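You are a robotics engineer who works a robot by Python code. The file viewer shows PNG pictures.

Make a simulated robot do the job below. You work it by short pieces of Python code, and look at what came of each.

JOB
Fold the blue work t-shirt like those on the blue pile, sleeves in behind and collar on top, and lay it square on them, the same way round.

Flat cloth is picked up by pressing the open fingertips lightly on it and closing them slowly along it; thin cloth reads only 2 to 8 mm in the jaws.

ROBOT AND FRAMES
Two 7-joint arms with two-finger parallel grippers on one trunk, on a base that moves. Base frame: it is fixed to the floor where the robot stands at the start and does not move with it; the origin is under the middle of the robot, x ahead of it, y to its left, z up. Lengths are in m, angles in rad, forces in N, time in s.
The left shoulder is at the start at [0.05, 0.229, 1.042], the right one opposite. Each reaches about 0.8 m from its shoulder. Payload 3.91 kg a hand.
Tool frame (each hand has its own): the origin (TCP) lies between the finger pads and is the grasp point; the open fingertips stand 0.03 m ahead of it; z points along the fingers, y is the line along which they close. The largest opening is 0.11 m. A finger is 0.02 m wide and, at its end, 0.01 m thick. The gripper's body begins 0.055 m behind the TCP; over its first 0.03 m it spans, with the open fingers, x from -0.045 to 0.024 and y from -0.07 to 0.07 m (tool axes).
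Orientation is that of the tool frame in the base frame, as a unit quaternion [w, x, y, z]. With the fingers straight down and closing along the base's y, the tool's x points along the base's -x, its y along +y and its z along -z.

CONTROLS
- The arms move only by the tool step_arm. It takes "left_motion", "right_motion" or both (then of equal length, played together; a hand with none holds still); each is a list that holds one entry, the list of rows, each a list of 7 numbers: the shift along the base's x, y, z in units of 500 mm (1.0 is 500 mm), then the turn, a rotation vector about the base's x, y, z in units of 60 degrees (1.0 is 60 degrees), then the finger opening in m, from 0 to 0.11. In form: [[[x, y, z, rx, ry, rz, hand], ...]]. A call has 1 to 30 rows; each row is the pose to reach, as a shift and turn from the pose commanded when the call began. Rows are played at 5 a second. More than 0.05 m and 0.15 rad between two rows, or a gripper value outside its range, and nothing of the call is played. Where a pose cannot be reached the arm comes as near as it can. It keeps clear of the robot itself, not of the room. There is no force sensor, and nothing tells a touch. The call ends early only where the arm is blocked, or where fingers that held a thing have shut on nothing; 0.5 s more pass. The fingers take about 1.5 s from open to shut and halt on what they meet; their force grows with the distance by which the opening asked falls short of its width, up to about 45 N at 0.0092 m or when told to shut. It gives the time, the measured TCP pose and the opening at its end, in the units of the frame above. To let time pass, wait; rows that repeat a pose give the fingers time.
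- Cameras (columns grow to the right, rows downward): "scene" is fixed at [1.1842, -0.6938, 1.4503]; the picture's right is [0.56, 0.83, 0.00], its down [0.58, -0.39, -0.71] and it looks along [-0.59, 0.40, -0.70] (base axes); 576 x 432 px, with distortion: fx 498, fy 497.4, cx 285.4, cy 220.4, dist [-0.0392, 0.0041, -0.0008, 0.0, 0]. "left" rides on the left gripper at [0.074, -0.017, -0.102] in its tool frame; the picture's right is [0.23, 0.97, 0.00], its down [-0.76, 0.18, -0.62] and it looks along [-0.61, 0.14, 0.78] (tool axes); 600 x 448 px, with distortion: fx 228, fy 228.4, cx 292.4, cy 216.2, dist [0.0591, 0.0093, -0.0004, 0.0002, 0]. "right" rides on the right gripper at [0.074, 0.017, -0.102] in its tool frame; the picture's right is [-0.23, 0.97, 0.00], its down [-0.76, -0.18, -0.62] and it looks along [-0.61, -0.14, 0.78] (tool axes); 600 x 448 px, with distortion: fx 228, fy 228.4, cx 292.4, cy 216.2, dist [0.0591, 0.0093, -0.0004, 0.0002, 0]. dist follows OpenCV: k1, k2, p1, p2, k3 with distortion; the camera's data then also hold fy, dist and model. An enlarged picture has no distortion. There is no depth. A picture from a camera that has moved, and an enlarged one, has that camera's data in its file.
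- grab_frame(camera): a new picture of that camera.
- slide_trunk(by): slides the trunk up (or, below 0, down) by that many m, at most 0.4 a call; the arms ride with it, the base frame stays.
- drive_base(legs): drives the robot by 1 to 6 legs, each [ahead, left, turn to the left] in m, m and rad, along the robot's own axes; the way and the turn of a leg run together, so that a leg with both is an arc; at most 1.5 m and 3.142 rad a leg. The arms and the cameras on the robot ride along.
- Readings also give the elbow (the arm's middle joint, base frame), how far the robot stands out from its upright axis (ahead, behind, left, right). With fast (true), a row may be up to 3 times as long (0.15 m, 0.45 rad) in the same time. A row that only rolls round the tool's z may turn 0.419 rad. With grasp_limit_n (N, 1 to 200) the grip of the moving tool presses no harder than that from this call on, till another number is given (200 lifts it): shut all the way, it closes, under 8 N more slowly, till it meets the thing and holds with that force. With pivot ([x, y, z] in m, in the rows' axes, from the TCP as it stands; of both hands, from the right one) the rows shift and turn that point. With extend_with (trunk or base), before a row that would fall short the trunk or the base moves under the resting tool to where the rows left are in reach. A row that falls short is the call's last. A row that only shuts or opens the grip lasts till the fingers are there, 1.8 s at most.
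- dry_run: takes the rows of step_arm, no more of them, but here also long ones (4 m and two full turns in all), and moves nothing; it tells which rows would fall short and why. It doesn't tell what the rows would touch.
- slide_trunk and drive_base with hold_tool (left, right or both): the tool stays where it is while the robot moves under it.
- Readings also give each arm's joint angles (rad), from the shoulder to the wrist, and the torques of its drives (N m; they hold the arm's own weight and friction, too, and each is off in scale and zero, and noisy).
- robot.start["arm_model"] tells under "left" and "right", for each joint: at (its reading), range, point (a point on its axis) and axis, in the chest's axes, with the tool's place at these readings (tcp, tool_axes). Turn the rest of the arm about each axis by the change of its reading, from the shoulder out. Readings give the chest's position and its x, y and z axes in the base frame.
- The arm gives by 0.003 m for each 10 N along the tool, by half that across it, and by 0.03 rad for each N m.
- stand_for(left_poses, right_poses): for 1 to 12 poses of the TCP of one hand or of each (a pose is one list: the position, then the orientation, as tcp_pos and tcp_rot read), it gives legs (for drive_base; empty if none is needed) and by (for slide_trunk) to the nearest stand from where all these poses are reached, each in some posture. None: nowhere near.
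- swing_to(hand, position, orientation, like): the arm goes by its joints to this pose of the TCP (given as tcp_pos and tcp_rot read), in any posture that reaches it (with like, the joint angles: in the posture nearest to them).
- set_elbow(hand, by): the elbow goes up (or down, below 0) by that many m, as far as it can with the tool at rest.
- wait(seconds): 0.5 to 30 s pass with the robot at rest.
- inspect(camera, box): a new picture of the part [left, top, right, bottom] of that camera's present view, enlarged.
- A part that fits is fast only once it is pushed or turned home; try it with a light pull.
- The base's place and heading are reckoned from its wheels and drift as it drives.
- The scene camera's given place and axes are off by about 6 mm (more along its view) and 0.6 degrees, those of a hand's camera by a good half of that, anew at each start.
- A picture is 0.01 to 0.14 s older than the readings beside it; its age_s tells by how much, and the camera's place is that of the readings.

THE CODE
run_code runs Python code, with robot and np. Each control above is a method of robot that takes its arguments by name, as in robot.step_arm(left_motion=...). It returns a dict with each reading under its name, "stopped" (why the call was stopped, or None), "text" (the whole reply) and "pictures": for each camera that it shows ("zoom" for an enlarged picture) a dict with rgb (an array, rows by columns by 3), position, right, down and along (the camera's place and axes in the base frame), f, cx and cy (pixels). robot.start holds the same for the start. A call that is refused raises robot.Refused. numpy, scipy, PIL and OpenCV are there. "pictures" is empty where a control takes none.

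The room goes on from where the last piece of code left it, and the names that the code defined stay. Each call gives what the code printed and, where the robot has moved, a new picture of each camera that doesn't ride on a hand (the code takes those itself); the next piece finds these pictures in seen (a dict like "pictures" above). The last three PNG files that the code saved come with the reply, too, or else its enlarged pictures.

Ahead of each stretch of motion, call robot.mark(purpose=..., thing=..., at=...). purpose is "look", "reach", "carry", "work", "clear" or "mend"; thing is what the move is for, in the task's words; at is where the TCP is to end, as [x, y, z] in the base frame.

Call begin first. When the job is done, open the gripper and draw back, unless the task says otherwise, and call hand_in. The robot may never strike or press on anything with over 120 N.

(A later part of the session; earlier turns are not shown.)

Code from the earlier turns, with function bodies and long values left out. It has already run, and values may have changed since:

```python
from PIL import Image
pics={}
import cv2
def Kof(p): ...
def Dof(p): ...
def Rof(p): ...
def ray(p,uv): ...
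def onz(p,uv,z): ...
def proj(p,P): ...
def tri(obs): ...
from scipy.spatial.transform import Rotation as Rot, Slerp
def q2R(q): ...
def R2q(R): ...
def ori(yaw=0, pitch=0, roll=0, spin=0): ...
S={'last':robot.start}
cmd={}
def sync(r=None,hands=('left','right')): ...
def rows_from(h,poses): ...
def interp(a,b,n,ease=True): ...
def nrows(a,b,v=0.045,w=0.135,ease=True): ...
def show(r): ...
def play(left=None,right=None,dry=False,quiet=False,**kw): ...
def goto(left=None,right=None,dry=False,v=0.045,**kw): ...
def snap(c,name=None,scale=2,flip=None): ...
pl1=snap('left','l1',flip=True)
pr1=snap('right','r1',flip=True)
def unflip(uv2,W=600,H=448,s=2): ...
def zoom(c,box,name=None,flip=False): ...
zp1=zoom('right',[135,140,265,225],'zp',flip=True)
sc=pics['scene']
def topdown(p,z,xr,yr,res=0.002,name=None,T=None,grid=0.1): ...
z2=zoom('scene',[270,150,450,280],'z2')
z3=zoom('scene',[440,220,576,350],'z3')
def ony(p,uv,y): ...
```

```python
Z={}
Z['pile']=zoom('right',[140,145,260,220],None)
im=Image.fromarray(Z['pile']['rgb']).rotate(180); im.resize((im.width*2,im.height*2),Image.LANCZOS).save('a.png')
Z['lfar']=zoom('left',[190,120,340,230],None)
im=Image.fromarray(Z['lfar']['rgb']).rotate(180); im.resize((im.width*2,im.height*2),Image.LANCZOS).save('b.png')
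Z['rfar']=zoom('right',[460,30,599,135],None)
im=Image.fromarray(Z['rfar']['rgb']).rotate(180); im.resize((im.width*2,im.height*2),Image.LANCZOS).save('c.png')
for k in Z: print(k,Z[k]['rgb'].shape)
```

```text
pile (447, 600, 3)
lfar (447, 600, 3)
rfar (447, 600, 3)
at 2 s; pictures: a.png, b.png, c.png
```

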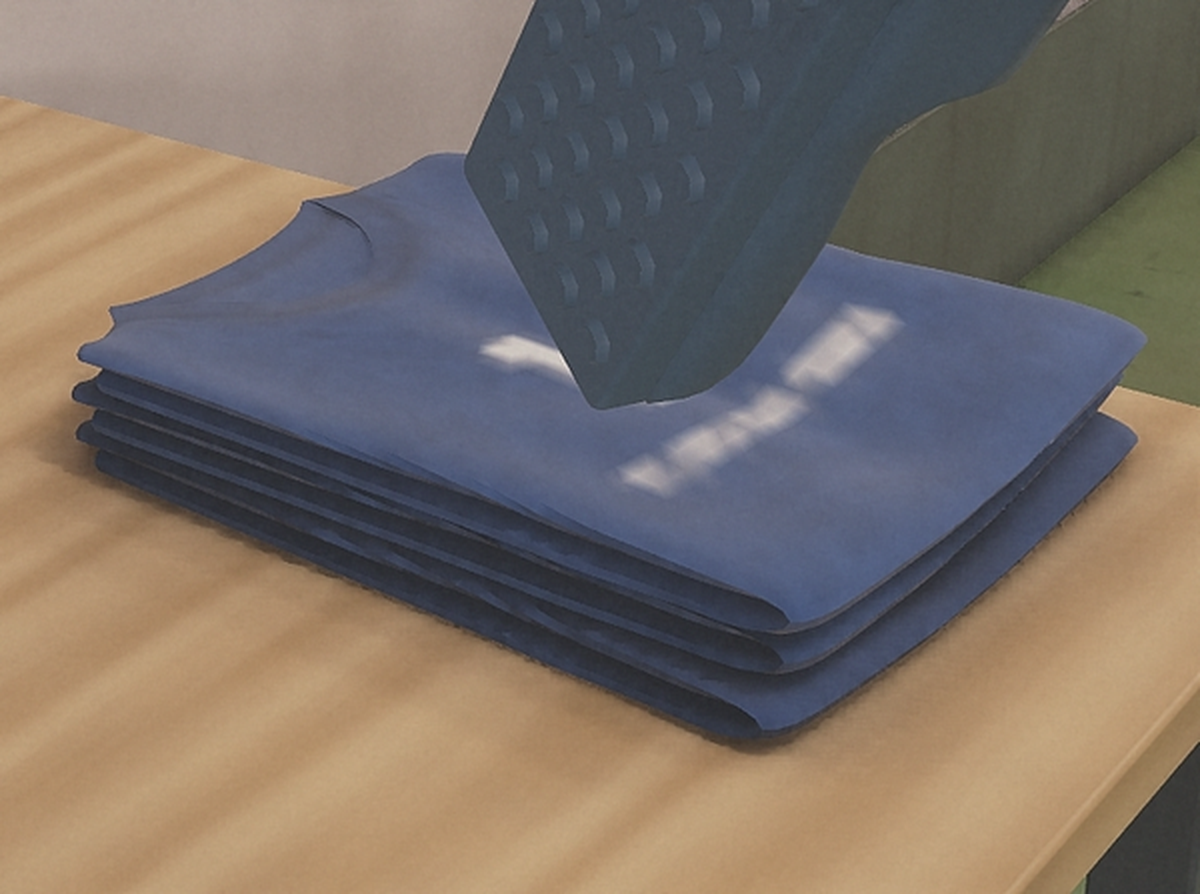

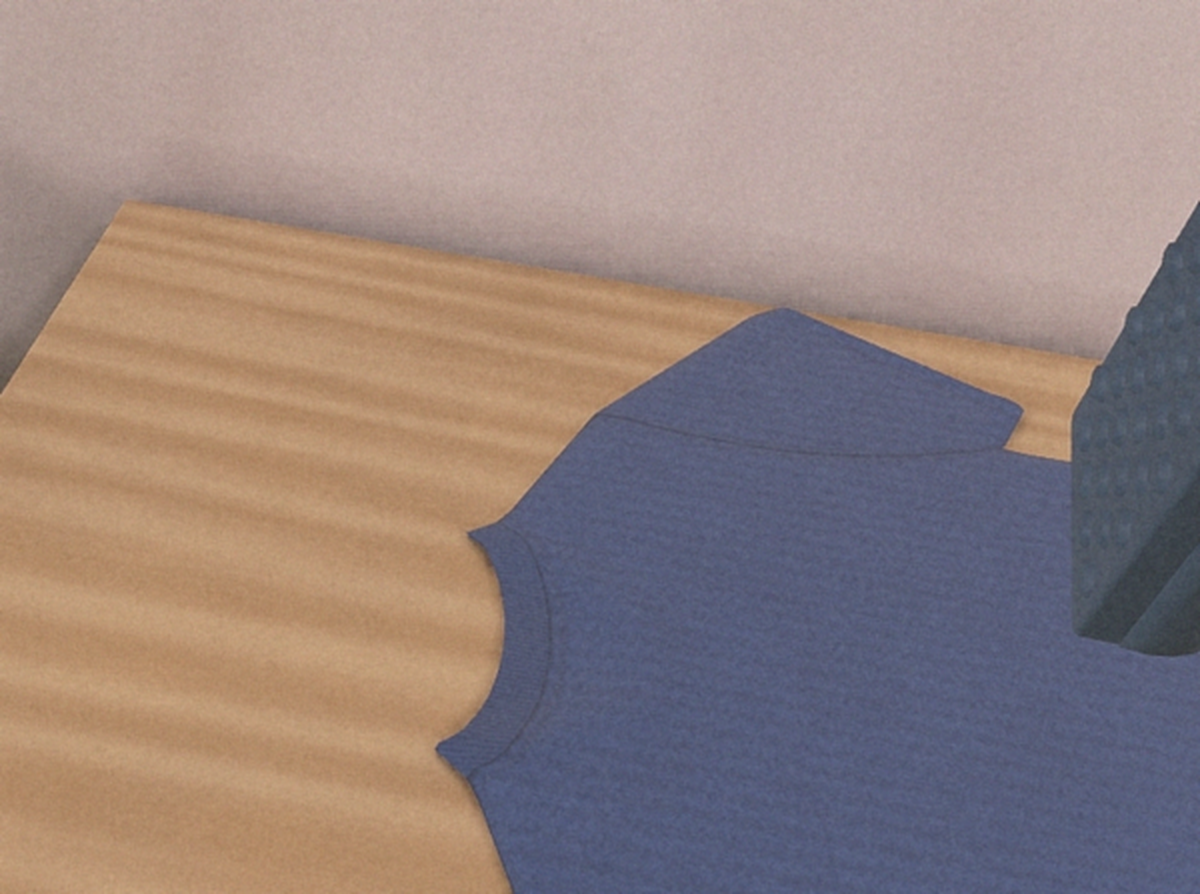

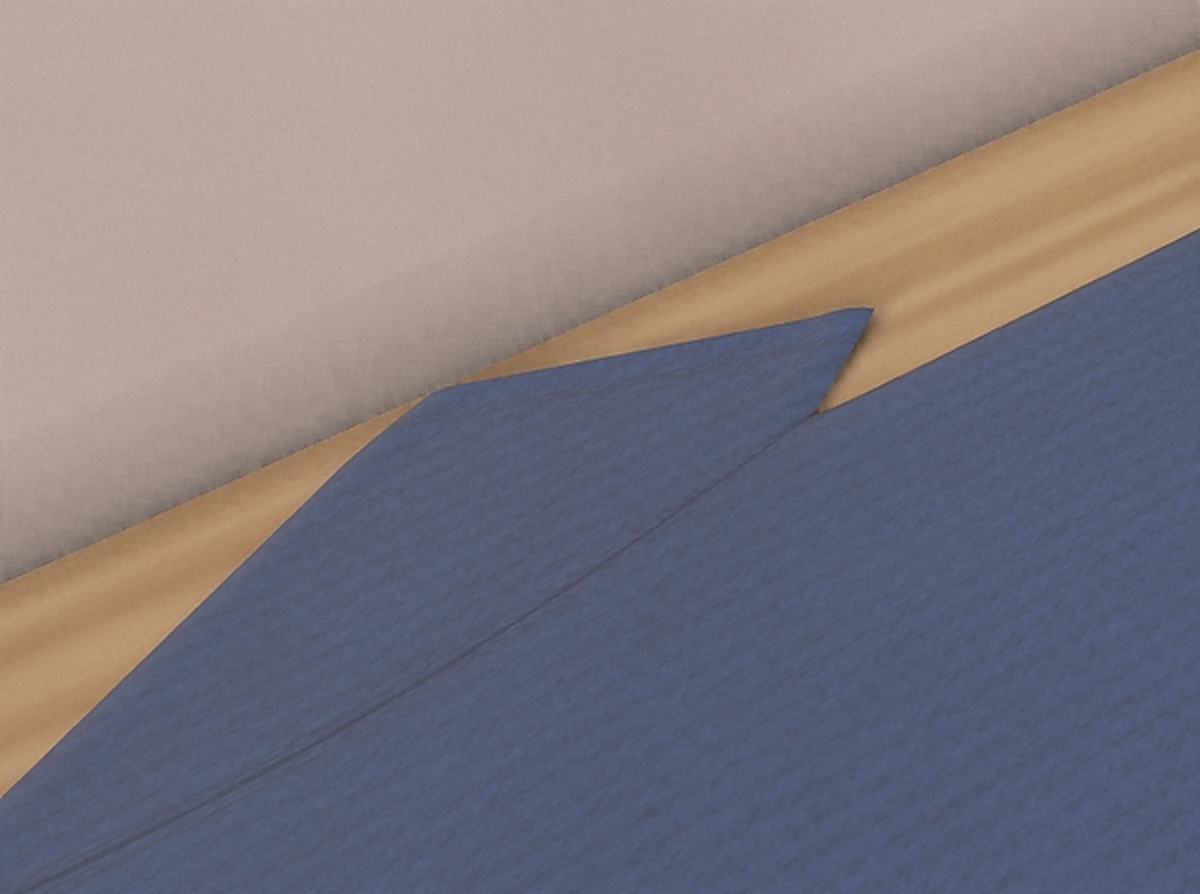

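```python
from scipy.optimize import least_squares
def uz(p,uv,s=2):
    H,W=p['rgb'].shape[:2]; return unflip(uv,W,H,s)[0]
obs=[] # (camkey,pic,uv,name)
def add(k,p,d,f=lambda u:np.array(u,float)):
    for n,u in d.items(): obs.append((k,p,f(u),n))
add('s',z2,{'nlow':(61,247),'npit':(126,295),'ntip':(206,97),'nsh':(521,226)})
add('s',z3,{'nneck':(336,133),'nneck2':(296,122)})
add('s',sc,{'nhem':(60,319),'TNL':(507,134)})
add('l1',pl1,{'nlow':(893,818),'npit':(859,770),'ntip':(785,882),'nsh':(664,698),'TNL':(363,777),'fhem':(978,584)},lambda u:unflip(u)[0])
add('l1',Z['lfar'],{'nneck':(435,748),'nneck2':(468,779),'fneck':(467,533),'fsh':(596,413),'ftip':(784,307),'flow':(1024,408),'fpit':(1003,448),'TFL':(125,201)},lambda u:uz(Z['lfar'],u))
add('r1',Z['rfar'],{'ftip':(432,391),'flow':(874,309),'fpit':(818,412)},lambda u:uz(Z['rfar'],u))
add('r1',pr1,{'nhem':(636,741),'fhem':(476,585),'TNR':(962,535),'TFR':(671,461)},lambda u:unflip(u)[0])
add('l0',pics['left'],{'nlow':(4.5,227.5),'npit':(34,253)})
names=sorted({o[3] for o in obs if o[3][0]!='T'}); cams=['s','l1','r1','l0']
def adj(p,d):
    R=Rot.from_rotvec(d[3:6]); q=dict(p); q['position']=p['position']+d[:3]
    for k in('right','down','along'): q[k]=R.apply(p[k])
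    return q
def unpack(x):
    D={c:x[6*i:6*i+6] for i,c in enumerate(cams)}; o=6*len(cams)
    zt,x0,y0,th,Lt,Wt=x[o:o+6]; o+=6
    eu=np.array([np.cos(th),np.sin(th),0]); ev=np.array([-np.sin(th),np.cos(th),0]); O=np.array([x0,y0,zt])
    P={'TNL':O,'TNR':O-ev*Lt,'TFL':O+eu*Wt,'TFR':O+eu*Wt-ev*Lt}
    for i,n in enumerate(names): P[n]=np.array([x[o+2*i],x[o+2*i+1],zt+(0.008 if n[1:] in('low','tip') else 0.004)])
    return D,P,(zt,O,eu,ev,th,Lt,Wt)
def res(x):
    D,P,T=unpack(x); r=[]
    for k,p,uv,n in obs:
        e=(proj(adj(p,D[k]),P[n])[0]-uv)/p['f']/0.0025; r+=list(e)
    for c in cams:
        r+=list(D[c][:3]/(0.006 if c=='s' else 0.004))+list(D[c][3:]/np.radians(0.5))
    return np.array(r)
x0=np.r_[np.zeros(24),0.8,0.7,0.23,-0.19,1.7,0.75,np.concatenate([onz(*[(o[1],[o[2]]) for o in obs if o[3]==n][0],0.8)[0,:2] for n in names])]
so=least_squares(res,x0); D,P,T=unpack(so.x); cov=np.linalg.inv(so.jac.T@so.jac)
print('cost',so.cost,'zt',T[0],'+-',np.sqrt(cov[24,24]),'O',T[1],'th',np.degrees(T[4]),T[5:])
for c in cams: print(c,D[c][:3].round(4),np.degrees(D[c][3:]).round(2))
zt,O,eu,ev,th=T[:5]
def toT(P): 
    P=np.array(P,float); return np.stack([(P-O)@eu,(P-O)@ev,P[...,2]],-1)
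def toB(U):
    U=np.array(U,float); return np.array([O[0],O[1],0])+U[...,0:1]*eu+U[...,1:2]*ev+U[...,2:3]*np.array([0,0,1.])
for n in P: print(n,toT(P[n]).round(3))
pp=adj(Z['pile'],D['r1'])
for n,u,z in [('botNL',(765,738),0.005),('botNR',(1138,440),0.008),('botFL',(95,462),0.005)]+[(n,u,z) for z in(0.045,0.055) for n,u in [('topNL',(795,620)),('topNR',(1147,340)),('topFL',(78,354)),('topFR',(425,155)),('neckL',(111,307)),('neckR',(304,201))]]:
    print(n,z,toT(onz(pp,[uz(pp,u)],zt+z)[0]).round(3))
print(toT([0,0,0]))
```

```text
cost 11.609969381714674 zt 0.7952812255628793 +- 0.004630126182631968 O [0.71503971 0.22241581 0.79528123] th -11.1890614747375 (np.float64(1.704689328386399), np.float64(0.7689276913114558))
s [ 0.0021  0.     -0.0115] [-0.54 -0.55 -0.14]
l1 [-0.0027  0.0031  0.003 ] [-0.2  -0.42 -0.6 ]
r1 [ 0.0004 -0.0012 -0.0008] [-0.01 -0.45  0.57]
l0 [ 0.0014 -0.0019  0.0029] [-0.36 -0.3  -0.09]
TNL [0.    0.    0.795]
TNR [ 0.    -1.705  0.795]
TFL [0.769 0.    0.795]
TFR [ 0.769 -1.705  0.795]
fhem [ 0.61  -0.955  0.799]
flow [ 0.666 -0.558  0.803]
fneck [ 0.449 -0.248  0.799]
fpit [ 0.623 -0.539  0.799]
fsh [ 0.586 -0.309  0.799]
ftip [ 0.75  -0.424  0.803]
nhem [ 0.116 -0.957  0.799]
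nlow [ 0.069 -0.556  0.803]
nneck [ 0.294 -0.248  0.799]
nneck2 [ 0.28  -0.262  0.799]
npit [ 0.117 -0.54   0.799]
nsh [ 0.158 -0.31   0.799]
ntip [-0.014 -0.424  0.803]
botNL 0.005 [ 0.09  -1.389  0.8  ]
botNR 0.008 [ 0.074 -1.655  0.803]
botFL 0.005 [ 0.392 -1.393  0.8  ]
topNL 0.045 [ 0.088 -1.405  0.84 ]
topNR 0.045 [ 0.079 -1.67   0.84 ]
topFL 0.045 [ 0.413 -1.41   0.84 ]
topFR 0.045 [ 0.417 -1.68   0.84 ]
neckL 0.045 [ 0.432 -1.454  0.84 ]
neckR 0.045 [ 0.433 -1.6    0.84 ]
topNL 0.055 [ 0.082 -1.39   0.85 ]
topNR 0.055 [ 0.073 -1.651  0.85 ]
topFL 0.055 [ 0.4   -1.395  0.85 ]
topFR 0.055 [ 0.404 -1.66   0.85 ]
neckL 0.055 [ 0.418 -1.439  0.85 ]
neckR 0.055 [ 0.419 -1.582  0.85 ]
[-0.65828926 -0.35693954  0.        ]
at 2 s; pictures: none, as the robot has not moved
```

```python
def drive_to(u,v,hd=0.0,**kw):
    x,y,h=S['last']['robot x, y, heading']; tgt=toB([u,v,0])[:2]; dth=th+np.radians(hd)-h
    d=Rot.from_euler('z',-h-dth/2).apply([*(tgt-[x,y]),0])[:2]
    if abs(dth)>1e-4: d=d*(dth/2)/np.sin(dth/2)
    r=robot.drive_base(legs=[[float(d[0]),float(d[1]),float(dth)]],**kw); S['last']=r
    sync(r); show(r); print('base in T',toT([*r['robot x, y, heading'][:2],0]).round(3),np.degrees(r['robot x, y, heading'][2]-th).round(2)); return r
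TH=np.degrees(th)
def oT(yaw=0,pitch=0,roll=0,spin=0): return ori(TH+yaw,pitch,roll,spin)
def tip(u,v,z,R,g): # pose from the fingertip's middle, in table axes
    return (toB([u,v,z])-R.apply([0,0,0.03]),R,g)
robot.mark(purpose='reach',thing='near sleeve and hem corner of the blue t-shirt',at=[float(a) for a in toB([0.04,-0.47,0.83])])
r=drive_to(-0.52,-0.70)
print(r['text'])
pl2=snap('left','l2',flip=True); pr2=snap('right','r2',flip=True)
```

```text
stopped: None t 6.3 base [0.0699, -0.3607, -0.197] chest [0.0689, -0.3604, 1.0412]
  left [0.5457, -0.4242, 1.25] [0.253, 0.217, 0.941, -0.058] w 0.1099 err [0. 0. 0.] q [2.257, 0.215, -1.309, 1.157, -1.456, 1.806, -2.372] elb [0.401, -0.145, 1.2399]
  right [0.3793, -0.9518, 1.28] [0.246, 0.416, 0.868, -0.118] w 0.1099 err [0. 0. 0.] q [-0.119, 2.402, 0.469, 1.068, -1.201, 1.665, -2.59] elb [0.078, -0.802, 1.2731]
base in T [-0.52  -0.697  0.   ] -0.1
time_s: 6.3
left_tcp_pos: [0.5457, -0.4242, 1.25]
left_tcp_rot: [0.253, 0.217, 0.941, -0.058]
left_gripper_width: 0.1099
left_joint angles: [2.257, 0.215, -1.309, 1.157, -1.456, 1.806, -2.372]
left_joint torques: [10.48, 2.26, 4.99, -1.85, -0.09, -0.49, -0.13]
left_elbow: [0.401, -0.145, 1.2399]
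right_tcp_pos: [0.3793, -0.9518, 1.28]
right_tcp_rot: [0.246, 0.416, 0.868, -0.118]
right_gripper_width: 0.1099
right_joint angles: [-0.119, 2.402, 0.469, 1.068, -1.201, 1.665, -2.59]
right_joint torques: [6.75, 9.45, 4.01, -3.08, -0.26, -0.49, 0.08]
right_elbow: [0.078, -0.802, 1.2731]
trunk travel left (down, up): [-0.262, 0.241]
robot x, y, heading: [0.0699, -0.3607, -0.197]
stands out: [0.52, 0.3, 0.35, 0.58]
chest position: [0.0689, -0.3604, 1.0412]
chest axes: [[0.9809, -0.1947, -0.0002], [0.1947, 0.9809, -0.0002], [0.0002, 0.0002, 1.0]]
at 6 s; pictures: scene, l2.png, r2.png
```

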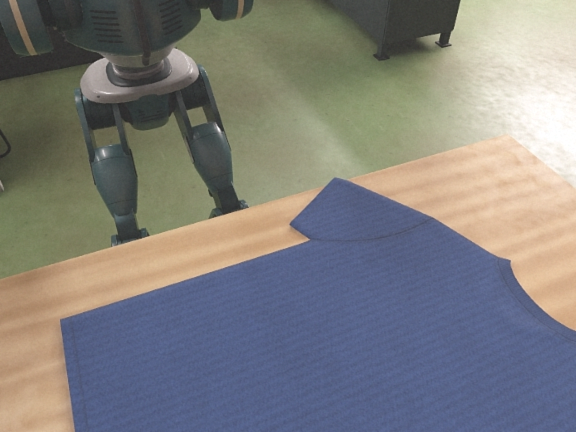

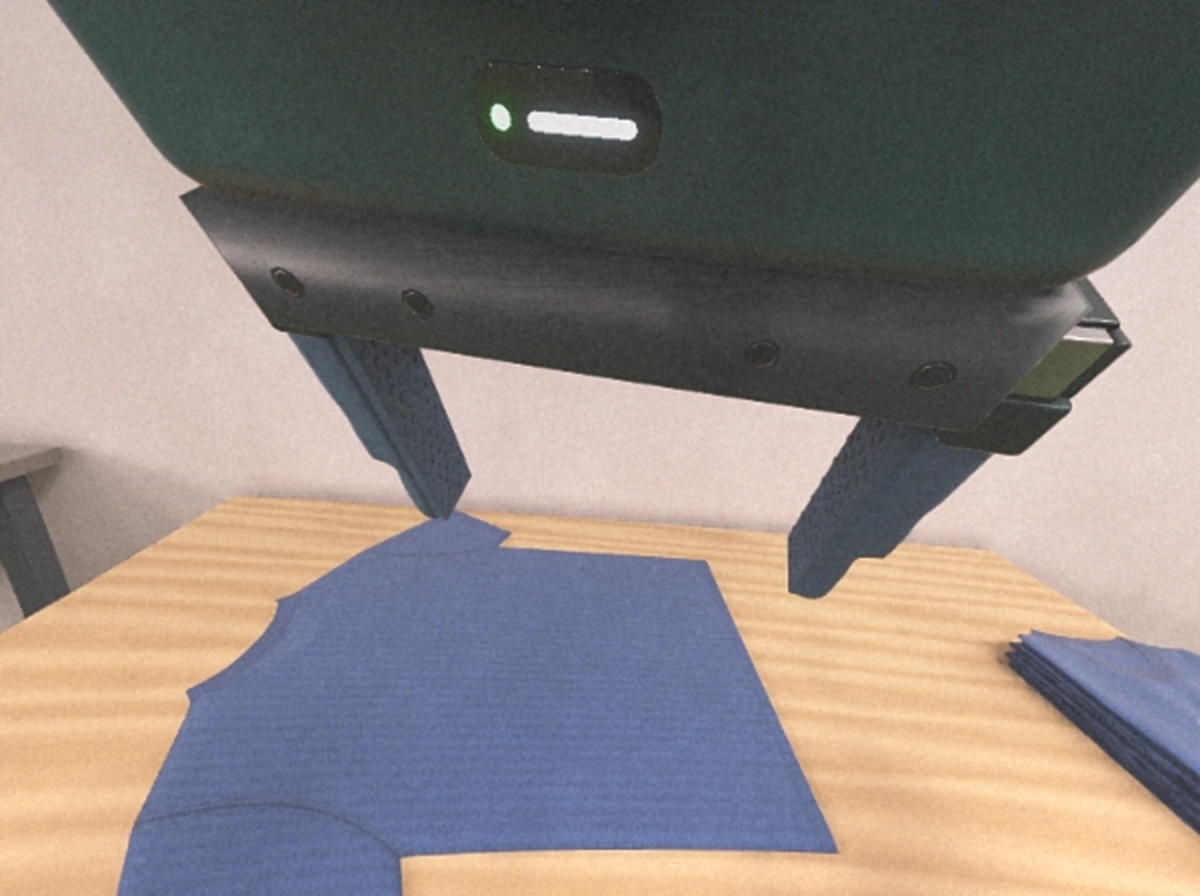

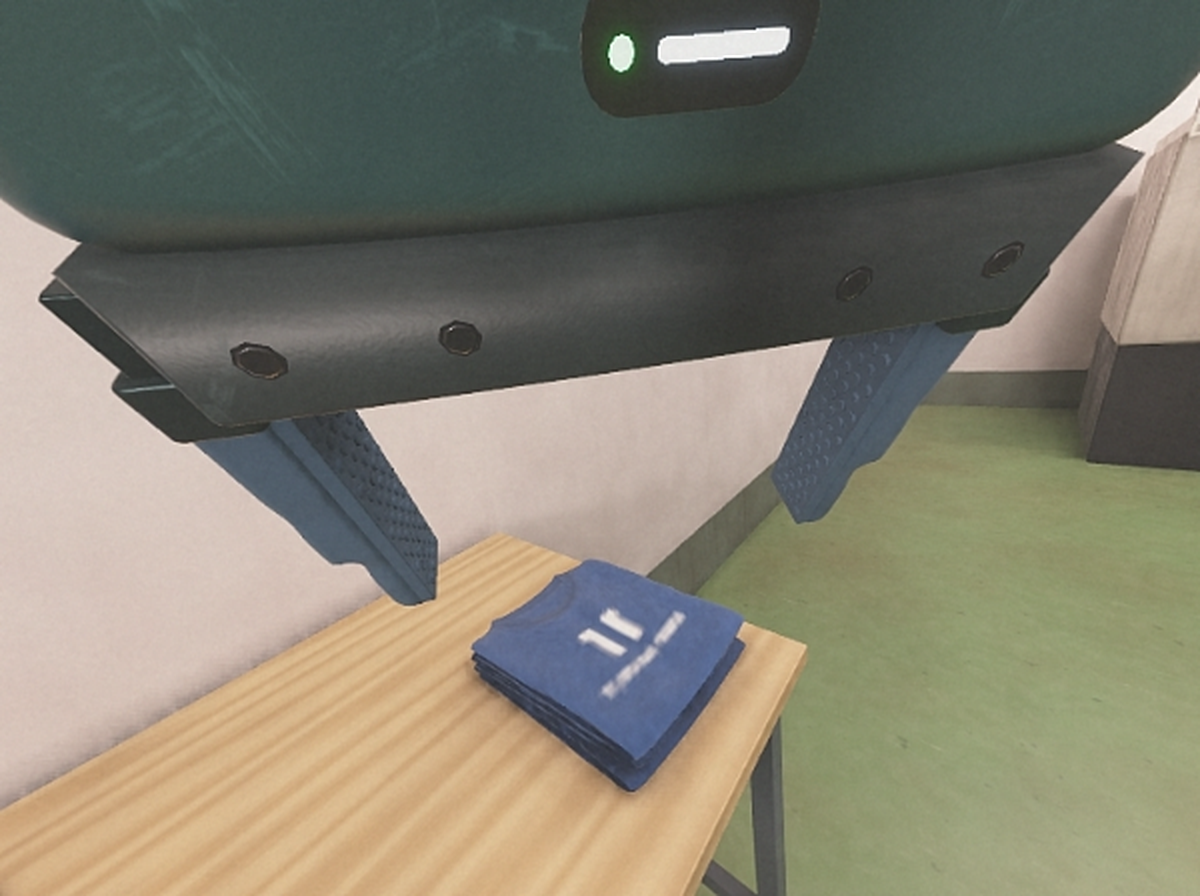

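```python
Z['pile2']=zoom('right',[205,45,380,175],None)
im=Image.fromarray(Z['pile2']['rgb']).rotate(180); im.resize((im.width*2,im.height*2),Image.LANCZOS).save('a.png')
Z['pile2l']=zoom('left',[0,20,140,140],None)
im=Image.fromarray(Z['pile2l']['rgb']).rotate(180); im.resize((im.width*2,im.height*2),Image.LANCZOS).save('b.png')
def rotadj(p,key,p_ref):
    # carry a hand camera's fitted offset along with the camera
    Rm=Rof(p)@Rof(p_ref).T
    return adj(p,np.r_[Rm@D[key][:3],Rm@D[key][3:]])
q=rotadj(pr2,'r1',pr1)
print(toT(onz(q,unflip([(807,645),(501,532)]),zt)))
qz=adj(Z['pile2'],np.r_[Rot.from_euler('z',-0.2).apply(D['r1'][:3]),Rot.from_euler('z',-0.2).apply(D['r1'][3:])])
topdown(qz,zt+0.055,(0.0,0.5),(-1.75,-1.3),res=0.0005,name='c',T=toB,grid=0.05);
q=rotadj(pl2,'l1',pl1)
print(toT(onz(q,unflip([(837,852),(707,561),(401,857),(187,691),(277,602),(226,497),(989,550)]),zt+0.004)).round(3))
```

```text
[[ 0.00357182 -1.70846277  0.79528123]
 [ 0.757984   -1.70759912  0.79528123]]
[[ 0.124 -0.954  0.799]
 [ 0.617 -0.958  0.799]
 [ 0.122 -0.539  0.799]
 [ 0.297 -0.247  0.799]
 [ 0.448 -0.251  0.799]
 [ 0.756  0.011  0.799]
 [ 0.753 -1.683  0.799]]
at 6 s; pictures: a.png, b.png, c.png
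```

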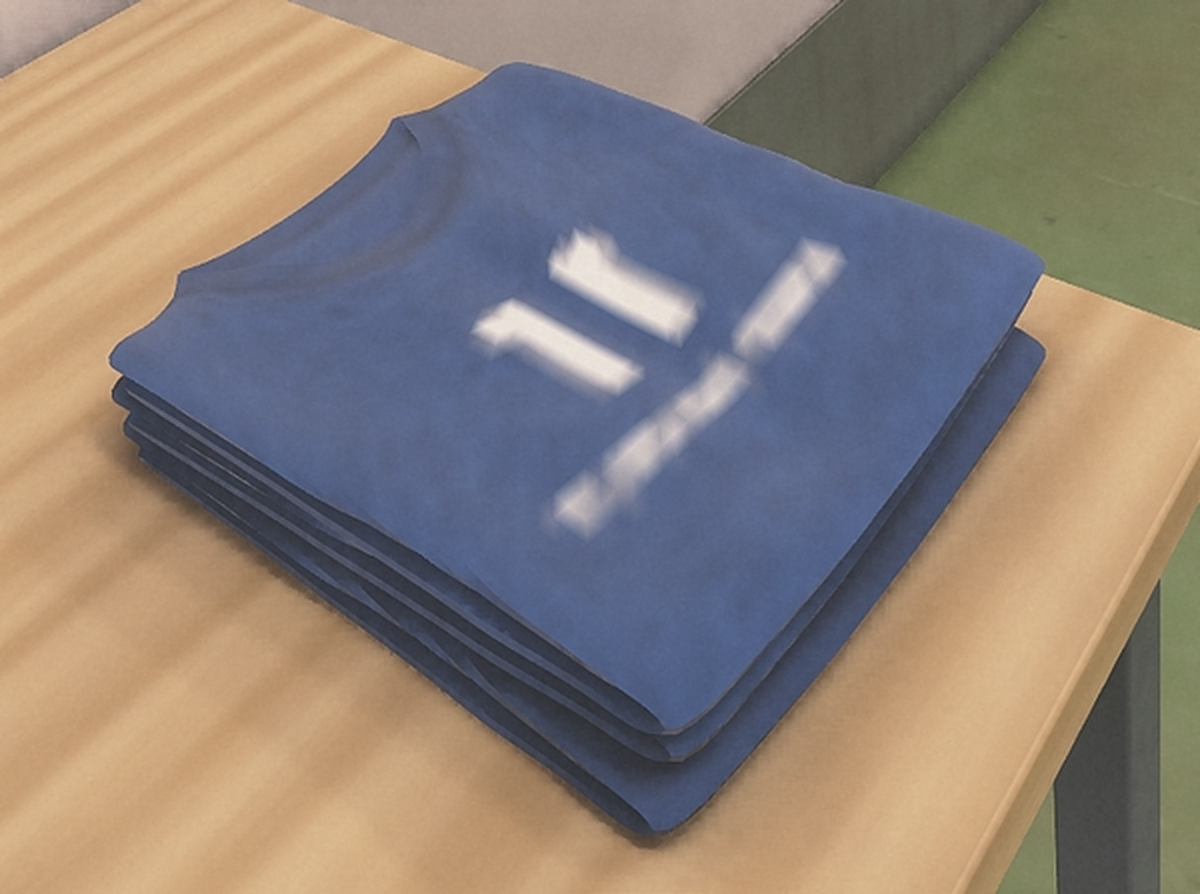

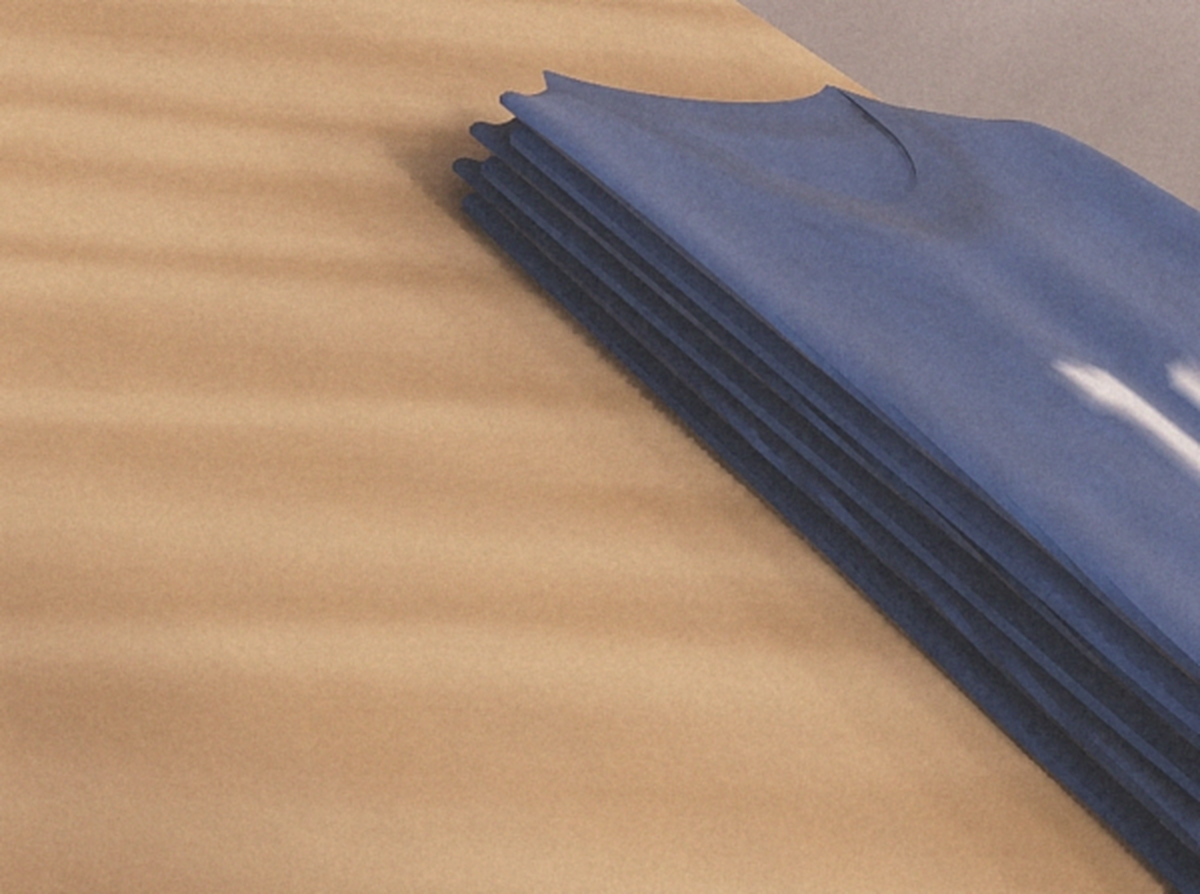

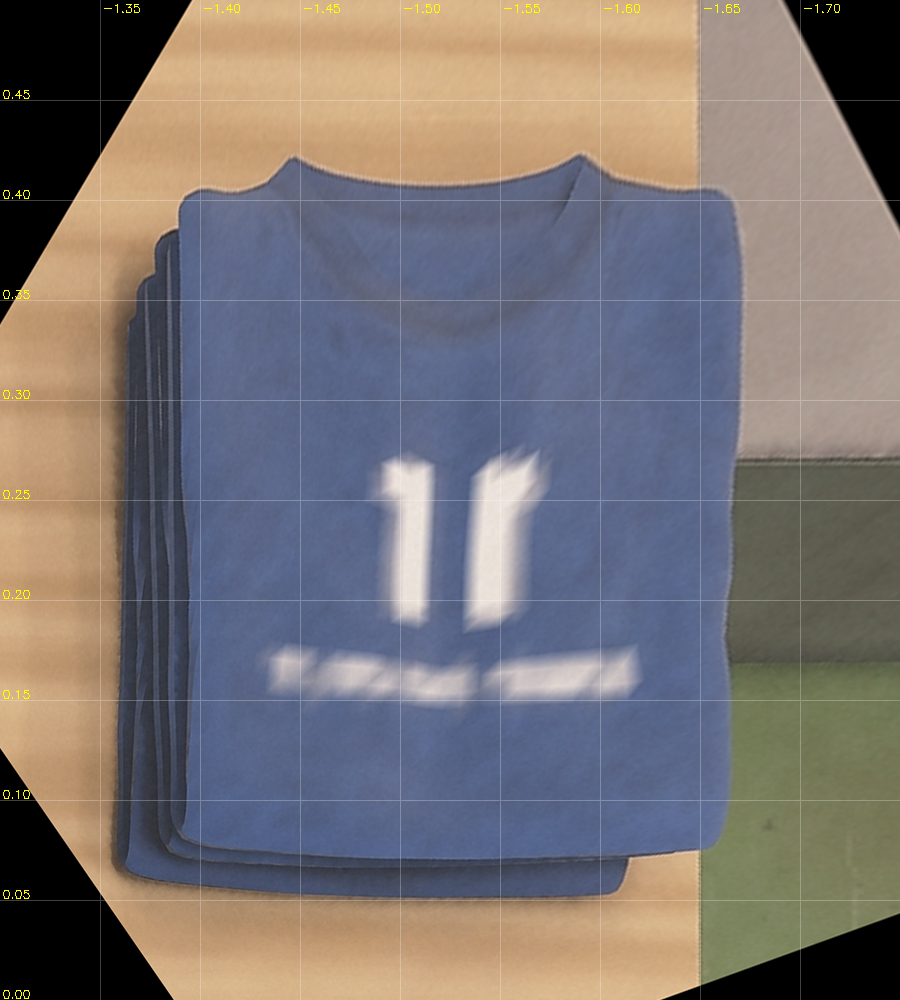

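```python
RL=oT(yaw=25,pitch=22); RR=oT(yaw=0,pitch=22)
L=tip(0.030,-0.478,zt+0.05,RL,0.05); Rr=tip(0.125,-0.9175,zt+0.05,RR,0.045)
goto(L,Rr,dry=True)
r=goto(L,Rr)
pl3=snap('left','l',flip=True); pr3=snap('right','r',flip=True); sc3=snap('scene')
```

```text
right hand would fall short: row 15, 16 (row 15: joint 1, 2 at its end (1 is at the shoulder); short by 0.008 m and 0.017 rad; another posture of the arm reaches the last pose; with extend_with the robot looks for a place from which the rows are in reach)
stopped: None t 9.8 base [0.0699, -0.3609, -0.197] chest [0.0687, -0.3608, 1.0406]
  left [0.6371, -0.261, 0.8862] [0.192, -0.106, 0.975, 0.022] w 0.0516 err [-0.0037 -0.006   0.0131] q [1.71, 0.728, -1.688, 1.733, -1.857, 1.475, -1.705] elb [0.4382, -0.005, 1.0721]
  right [0.634, -0.7136, 0.8935] [0.196, 0.113, 0.974, -0.022] w 0.0478 err [-0.0146 -0.0139  0.0204] q [-1.155, 2.56, 0.963, 1.356, -1.421, 1.002, -2.381] elb [0.287, -0.797, 1.138]
at 10 s; pictures: scene, l.png, r.png
```

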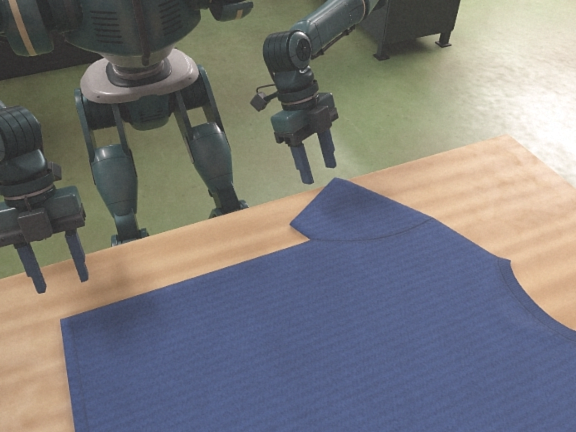

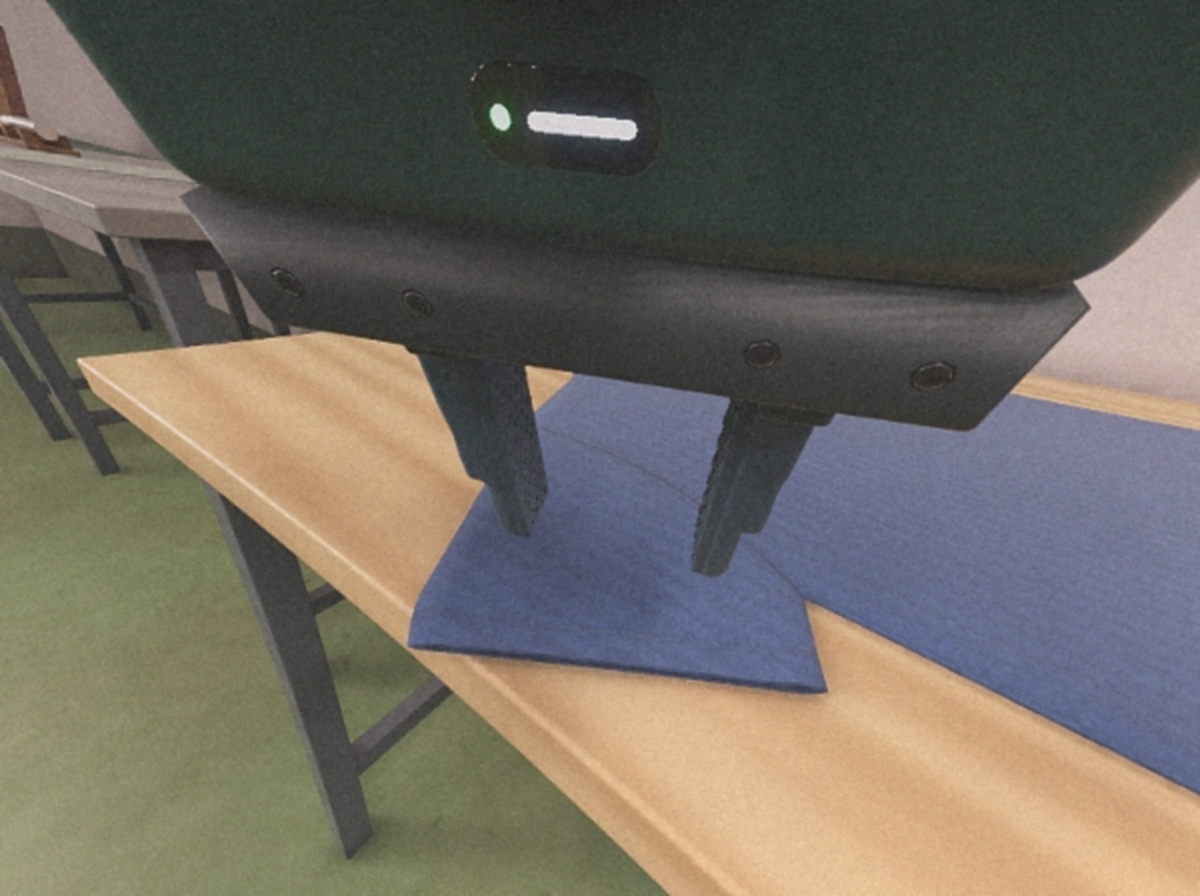

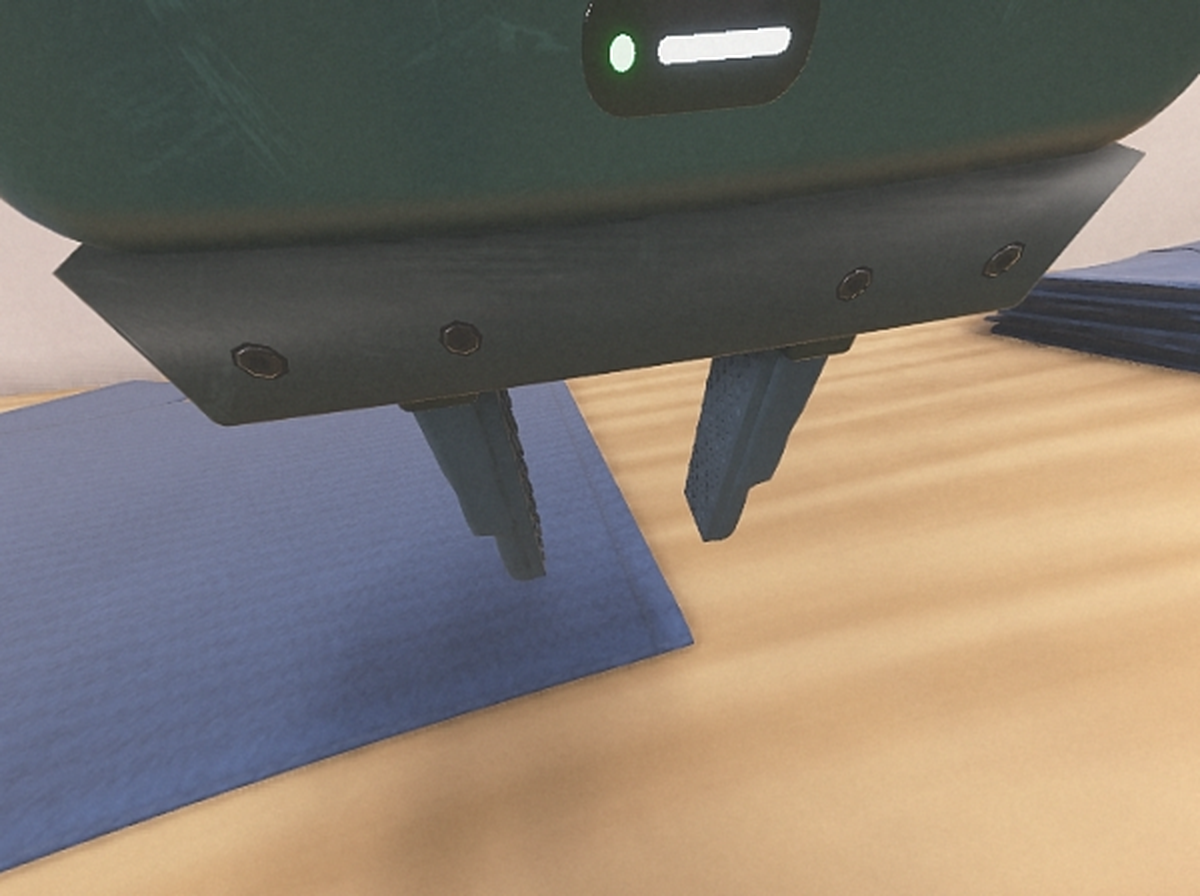

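```python
sync()
cmd['left']=(cmd['left'][0],cmd['left'][1],0.0516);cmd['right']=(cmd['right'][0],cmd['right'][1],0.0478)
AM=robot.start['arm_model']
def fk(h,q,joints=False):
    m=AM[h]; R=np.eye(3); t=np.zeros(3); pts=[]
    for i in range(7):
        a=np.array(m['axis'][i]); a=a/np.linalg.norm(a); p=np.array(m['point'][i])
        pts.append(R@p+t)
        Ri=cv2.Rodrigues(a*(q[i]-m['at'][i]))[0]
        t=R@(p-Ri@p)+t; R=R@Ri
    out=(R@np.array(m['tcp'])+t, R@np.array(m['tool_axes']).T)
    return (*out,pts) if joints else out
def chest(r=None):
    r=r or S['last']; return np.array(r['chest position']),np.array(r['chest axes']).T
def chest_at(u,v,hd=0,dz=0): return toB([u,v,1.0415+dz]),Rot.from_euler('z',TH+hd,degrees=True).as_matrix()
def ik(h,pose,q0,ch=None,wq=0.003):
    c,Rc=ch or chest(); p=Rc.T@(pose[0]-c); Rt=Rc.T@pose[1].as_matrix(); rg=np.array(AM[h]['range'])
    q0=np.clip(q0,rg[:,0]+0.011,rg[:,1]-0.011)
    def f(q):
        a,b=fk(h,q); return np.r_[a-p,0.2*Rot.from_matrix(b@Rt.T).as_rotvec(),wq*(q-q0)]
    s=least_squares(f,q0,bounds=(rg[:,0]+0.01,rg[:,1]-0.01)); return s.x,np.linalg.norm(s.fun[:6])
c,Rc=chest()
for h in('left','right'):
    a,b=fk(h,S['last'][h+'_joint angles']); print(c+Rc@a,S['last'][h+'_tcp_pos'])
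rng=np.random.default_rng(0); rg=np.array(AM['right']['range'])
for i in range(25):
    q,e=ik('right',Rr,rng.uniform(rg[:,0],rg[:,1]),wq=0.0003)
    if e<0.002: print(q.round(2),fk('right',q,True)[2][3].round(2))
print('pts')
print(toT(onz(pl3,unflip([(409,645),(827,691),(806,599),(79,360)]),zt+0.003)).round(4))
print(toT(onz(pr3,unflip([(693,642),(0,870),(566,381)]),zt+0.003)).round(4))
```

```text
[ 0.63676945 -0.26087528  0.88609046] [0.6371, -0.261, 0.8862]
[ 0.63358239 -0.7136352   0.89307165] [0.634, -0.7136, 0.8935]
[ 1.11  0.4  -0.67  1.28 -2.43  1.69 -2.69] [ 0.32 -0.34 -0.11]
[ 1.4   0.58 -1.24  1.28 -2.01  1.44 -2.5 ] [ 0.32 -0.38 -0.04]
[ 1.74  0.59 -1.83  1.28 -1.64  1.16 -2.42] [ 0.32 -0.39  0.04]
[ 1.93  0.51 -2.18  1.28 -1.39  0.97 -2.43] [ 0.31 -0.37  0.09]
[ 0.99  0.19 -0.3   1.28  0.33 -1.82  0.23] [ 0.32 -0.28 -0.15]
[ 1.24  0.51 -0.94  1.28  0.92 -1.58  0.56] [ 0.32 -0.37 -0.08]
[ 1.82  0.57 -1.97  1.28 -1.54  1.08 -2.42] [ 0.31 -0.38  0.06]
[ 1.21  0.49 -0.89  1.28  0.88 -1.6   0.54] [ 0.32 -0.36 -0.09]
[ 1.14  0.43 -0.73  1.28  0.76 -1.67  0.48] [ 0.32 -0.35 -0.11]
[ 0.96 -0.01 -0.01  1.28 -0.01 -1.85  0.02] [ 0.32 -0.22 -0.16]
[ 1.07 -0.39  0.57  1.28  2.5   1.72  2.76] [ 0.31 -0.12 -0.12]
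pts
[[-0.0133 -0.4247  0.7983]
 [ 0.0722 -0.5595  0.7983]
 [ 0.1153 -0.5405  0.7983]
 [-0.0061 -0.0066  0.7983]]
[[ 0.1178 -0.9629  0.7983]
 [ 0.1167 -0.7446  0.7983]
 [ 0.4745 -0.966   0.7983]]
at 10 s; pictures: none, as the robot has not moved
```

```python
qa=np.array(S['last']['right_joint angles'])
Rr=tip(0.125,-0.924,zt+0.07,RR,0.045)
for q0 in ([1.74,0.59,-1.83,1.28,-1.64,1.16,-2.42],[1.93,0.51,-2.18,1.28,-1.39,0.97,-2.43]):
    qb,e=ik('right',Rr,np.array(q0)); print(qb.round(2),e)
    for t in np.linspace(0,1,11):
        a,b,pts=fk('right',qa*(1-t)+qb*t,True); print(round(t,1),toT(c+Rc@a).round(3),'z',b[:,2].round(2),'elb',toT(c+Rc@pts[3]).round(2))
```

```text
[ 1.77  0.6  -1.82  1.27 -1.62  1.19 -2.45] 3.9288100269246704e-06
0.0 [ 0.102 -0.934  0.893] z [ 0.39 -0.01 -0.92] elb [-0.22 -1.08  1.14]
0.1 [ 0.088 -1.11   0.968] z [ 0.45 -0.23 -0.86] elb [-0.29 -1.14  1.18]
0.2 [ 0.023 -1.254  1.003] z [ 0.43 -0.35 -0.83] elb [-0.36 -1.18  1.18]
0.3 [-0.053 -1.346  0.98 ] z [ 0.38 -0.35 -0.86] elb [-0.42 -1.21  1.15]
0.4 [-0.103 -1.378  0.912] z [ 0.35 -0.25 -0.9 ] elb [-0.45 -1.23  1.1 ]
0.5 [-0.105 -1.35   0.831] z [ 0.34 -0.08 -0.94] elb [-0.45 -1.24  1.04]
0.6 [-0.065 -1.275  0.771] z [ 0.34  0.09 -0.94] elb [-0.42 -1.23  0.99]
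0.7 [-0.006 -1.173  0.753] z [ 0.31  0.22 -0.93] elb [-0.36 -1.21  0.97]
0.8 [ 0.049 -1.068  0.774] z [ 0.28  0.25 -0.93] elb [-0.3  -1.18  0.98]
0.9 [ 0.088 -0.981  0.824] z [ 0.29  0.18 -0.94] elb [-0.24 -1.14  1.02]
1.0 [ 0.114 -0.924  0.893] z [ 0.37  0.   -0.93] elb [-0.21 -1.09  1.09]
[ 1.96  0.53 -2.17  1.27 -1.37  1.01 -2.46] 5.115015080202587e-06
0.0 [ 0.102 -0.934  0.893] z [ 0.39 -0.01 -0.92] elb [-0.22 -1.08  1.14]
0.1 [ 0.085 -1.118  0.967] z [ 0.45 -0.23 -0.86] elb [-0.29 -1.14  1.18]
0.2 [ 0.015 -1.265  0.996] z [ 0.43 -0.33 -0.84] elb [-0.37 -1.18  1.18]
0.3 [-0.064 -1.353  0.96 ] z [ 0.39 -0.3  -0.87] elb [-0.43 -1.21  1.15]
0.4 [-0.106 -1.37   0.88 ] z [ 0.38 -0.16 -0.91] elb [-0.46 -1.23  1.09]
0.5 [-0.096 -1.322  0.795] z [ 0.38  0.03 -0.92] elb [-0.45 -1.24  1.03]
0.6 [-0.048 -1.228  0.743] z [ 0.36  0.22 -0.91] elb [-0.41 -1.22  0.98]
0.7 [ 0.01  -1.115  0.736] z [ 0.31  0.34 -0.89] elb [-0.34 -1.2   0.97]
0.8 [ 0.056 -1.014  0.766] z [ 0.27  0.35 -0.9 ] elb [-0.28 -1.16  1.  ]
0.9 [ 0.088 -0.946  0.819] z [ 0.27  0.23 -0.93] elb [-0.23 -1.12  1.05]
1.0 [ 0.114 -0.924  0.893] z [ 0.37  0.   -0.93] elb [-0.21 -1.07  1.14]
at 10 s; pictures: none, as the robot has not moved
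```

```python
from scipy.optimize import minimize
hov=Rc.T@(Rr[0]-c); Rh=Rc.T@RR.as_matrix()
def pathinfo(qb,n=13):
    Pth=[fk('right',qa*(1-t)+qb*t) for t in np.linspace(0,1,n)]
    X=np.array([p[0] for p in Pth]); a,b=X[0],X[-1]
    s=np.clip((X-a)@(b-a)/((b-a)@(b-a)),0,1); dev=np.linalg.norm(X-(a+s[:,None]*(b-a)),axis=1)
    return X,dev,Pth
def cost(qb):
    X,dev,Pth=pathinfo(qb)
    ln=np.linalg.norm(np.diff(X,axis=0),axis=1).sum()+np.linalg.norm(X[-1]-hov)
    return ln+0.3*Rot.from_matrix(Pth[-1][1]@Rh.T).magnitude()+200*np.sum(np.maximum(dev-0.16,0)**2)+400*np.sum(np.maximum(-0.15-X[:,2],0)**2)
best=[]
for q0 in ([1.5,1.3,-1.5,1.9,-1.3,1.3,-2.5],[2.2,1.0,-1.7,1.6,-1.3,1.3,-2.5]):
    s=minimize(cost,q0,bounds=[(1.3,2.8),(0.3,1.25),(-2.3,-0.8),(0.5,2.35),(-2.6,2.6),(-1.85,1.85),(-2.85,2.85)],method='L-BFGS-B'); best.append(s)
    print(s.fun,s.x.round(2)); X,dev,Pth=pathinfo(s.x)
    for x,d,p in zip(X,dev,Pth): print('  ',toT(c+Rc@x).round(3),round(d,3),p[1][:,2].round(2))
```

```text
1.189548111087975 [ 1.33  1.25 -0.8   1.67 -1.9   1.85 -2.85]
   [ 0.102 -0.934  0.893] 0.0 [ 0.39 -0.01 -0.92]
   [ 0.095 -1.033  0.958] 0.055 [ 0.44 -0.18 -0.88]
   [ 0.065 -1.124  1.012] 0.085 [ 0.44 -0.32 -0.84]
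   [ 0.021 -1.2    1.049] 0.089 [ 0.41 -0.41 -0.81]
   [-0.03  -1.26   1.065] 0.108 [ 0.37 -0.45 -0.81]
   [-0.076 -1.302  1.061] 0.143 [ 0.33 -0.45 -0.83]
   [-0.111 -1.324  1.042] 0.167 [ 0.29 -0.41 -0.86]
   [-0.13  -1.329  1.016] 0.175 [ 0.28 -0.35 -0.9 ]
   [-0.132 -1.317  0.99 ] 0.166 [ 0.27 -0.28 -0.92]
   [-0.12  -1.292  0.973] 0.142 [ 0.27 -0.22 -0.94]
   [-0.098 -1.257  0.969] 0.104 [ 0.28 -0.17 -0.94]
   [-0.074 -1.216  0.98 ] 0.056 [ 0.3  -0.16 -0.94]
   [-0.051 -1.172  1.006] 0.0 [ 0.33 -0.18 -0.93]
1.1895481110724944 [ 1.33  1.25 -0.8   1.67 -1.9   1.85 -2.85]
   [ 0.102 -0.934  0.893] 0.0 [ 0.39 -0.01 -0.92]
   [ 0.095 -1.033  0.958] 0.055 [ 0.44 -0.18 -0.88]
   [ 0.065 -1.124  1.012] 0.085 [ 0.44 -0.32 -0.84]
   [ 0.021 -1.2    1.049] 0.089 [ 0.41 -0.41 -0.81]
   [-0.03  -1.26   1.065] 0.108 [ 0.37 -0.45 -0.81]
   [-0.076 -1.302  1.061] 0.143 [ 0.33 -0.45 -0.83]
   [-0.111 -1.324  1.042] 0.167 [ 0.29 -0.41 -0.86]
   [-0.13  -1.329  1.016] 0.175 [ 0.28 -0.35 -0.9 ]
   [-0.132 -1.317  0.99 ] 0.166 [ 0.27 -0.28 -0.92]
   [-0.12  -1.292  0.973] 0.142 [ 0.27 -0.22 -0.94]
   [-0.098 -1.257  0.969] 0.104 [ 0.28 -0.17 -0.94]
   [-0.074 -1.216  0.98 ] 0.056 [ 0.3  -0.16 -0.94]
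   [-0.051 -1.172  1.006] 0.0 [ 0.33 -0.18 -0.93]
at 10 s; pictures: none, as the robot has not moved
```

```python
qb=np.array([1.40,1.22,-0.88,1.70,-1.85,1.80,-2.78]); X,dev,Pth=pathinfo(qb); print(dev.max(),X[:,2].min())
a,b=fk('right',qb); pos=c+Rc@a; Rb=Rot.from_matrix(Rc@b)
robot.mark(purpose='mend',thing='right arm posture, for the near hem corner of the blue t-shirt',at=[float(x) for x in Rr[0]])
def ok(left=None,right=None):
    a={}
    if left: a['left_motion']=[rows_from('left',left[:30])]
    if right: a['right_motion']=[rows_from('right',right[:30])]
    t=robot.dry_run(**a)['text']
    if 'every row is in reach' not in t: print(t); return False
    return True
def go(left=None,right=None,v=0.045,**kw):
    n=max([nrows(cmd[h],t,v) for h,t in (('left',left),('right',right)) if t is not None])
    l=interp(cmd['left'],left,n) if left is not None else None; r=interp(cmd['right'],right,n) if right is not None else None
    if not ok(l,r): raise RuntimeError('out of reach')
    return play(l,r,**kw)
r=robot.swing_to(hand='right',position=[float(x) for x in pos],orientation=R2q(Rb),like=[float(x) for x in qb]); S['last']=r; sync(r,('right',)); show(r)
robot.mark(purpose='reach',thing='near hem corner of the blue t-shirt',at=[float(x) for x in Rr[0]])
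Rr=tip(0.130,-0.924,zt+0.04,RR,0.045)
r=go(right=Rr)
pr3=snap('right','r',flip=True)
```

```text
0.19964033471130765 -0.1474660647653579
stopped: None t 15.3 base [0.0699, -0.3609, -0.197] chest [0.0686, -0.3607, 1.0402]
  left [0.6368, -0.2614, 0.887] [0.192, -0.106, 0.975, 0.021] w 0.0516 err [-0.0003 -0.0004  0.0008] q [1.71, 0.728, -1.686, 1.733, -1.857, 1.477, -1.705] elb [0.4382, -0.005, 1.0721]
  right [0.4561, -0.8878, 1.0101] [0.183, 0.1, 0.975, -0.078] w 0.0478 err [0. 0. 0.] q [1.428, 1.227, -0.916, 1.695, -1.836, 1.787, -2.779] elb [0.1349, -0.8991, 1.0351]
stopped: None t 17.4 base [0.0699, -0.3609, -0.197] chest [0.0686, -0.3607, 1.0402]
  left [0.6368, -0.2614, 0.8869] [0.192, -0.106, 0.975, 0.022] w 0.0516 err [-0.0003 -0.0004  0.0007] q [1.71, 0.728, -1.686, 1.733, -1.857, 1.477, -1.705] elb [0.4379, -0.0062, 1.0719]
  right [0.6519, -0.7066, 0.8629] [0.191, 0.097, 0.977, -0.024] w 0.0446 err [-0.0003  0.0005 -0.0002] q [1.318, 0.557, -1.126, 1.251, -2.107, 1.475, -2.541] elb [0.3051, -0.7921, 0.9801]
at 17 s; pictures: scene, r.png
```

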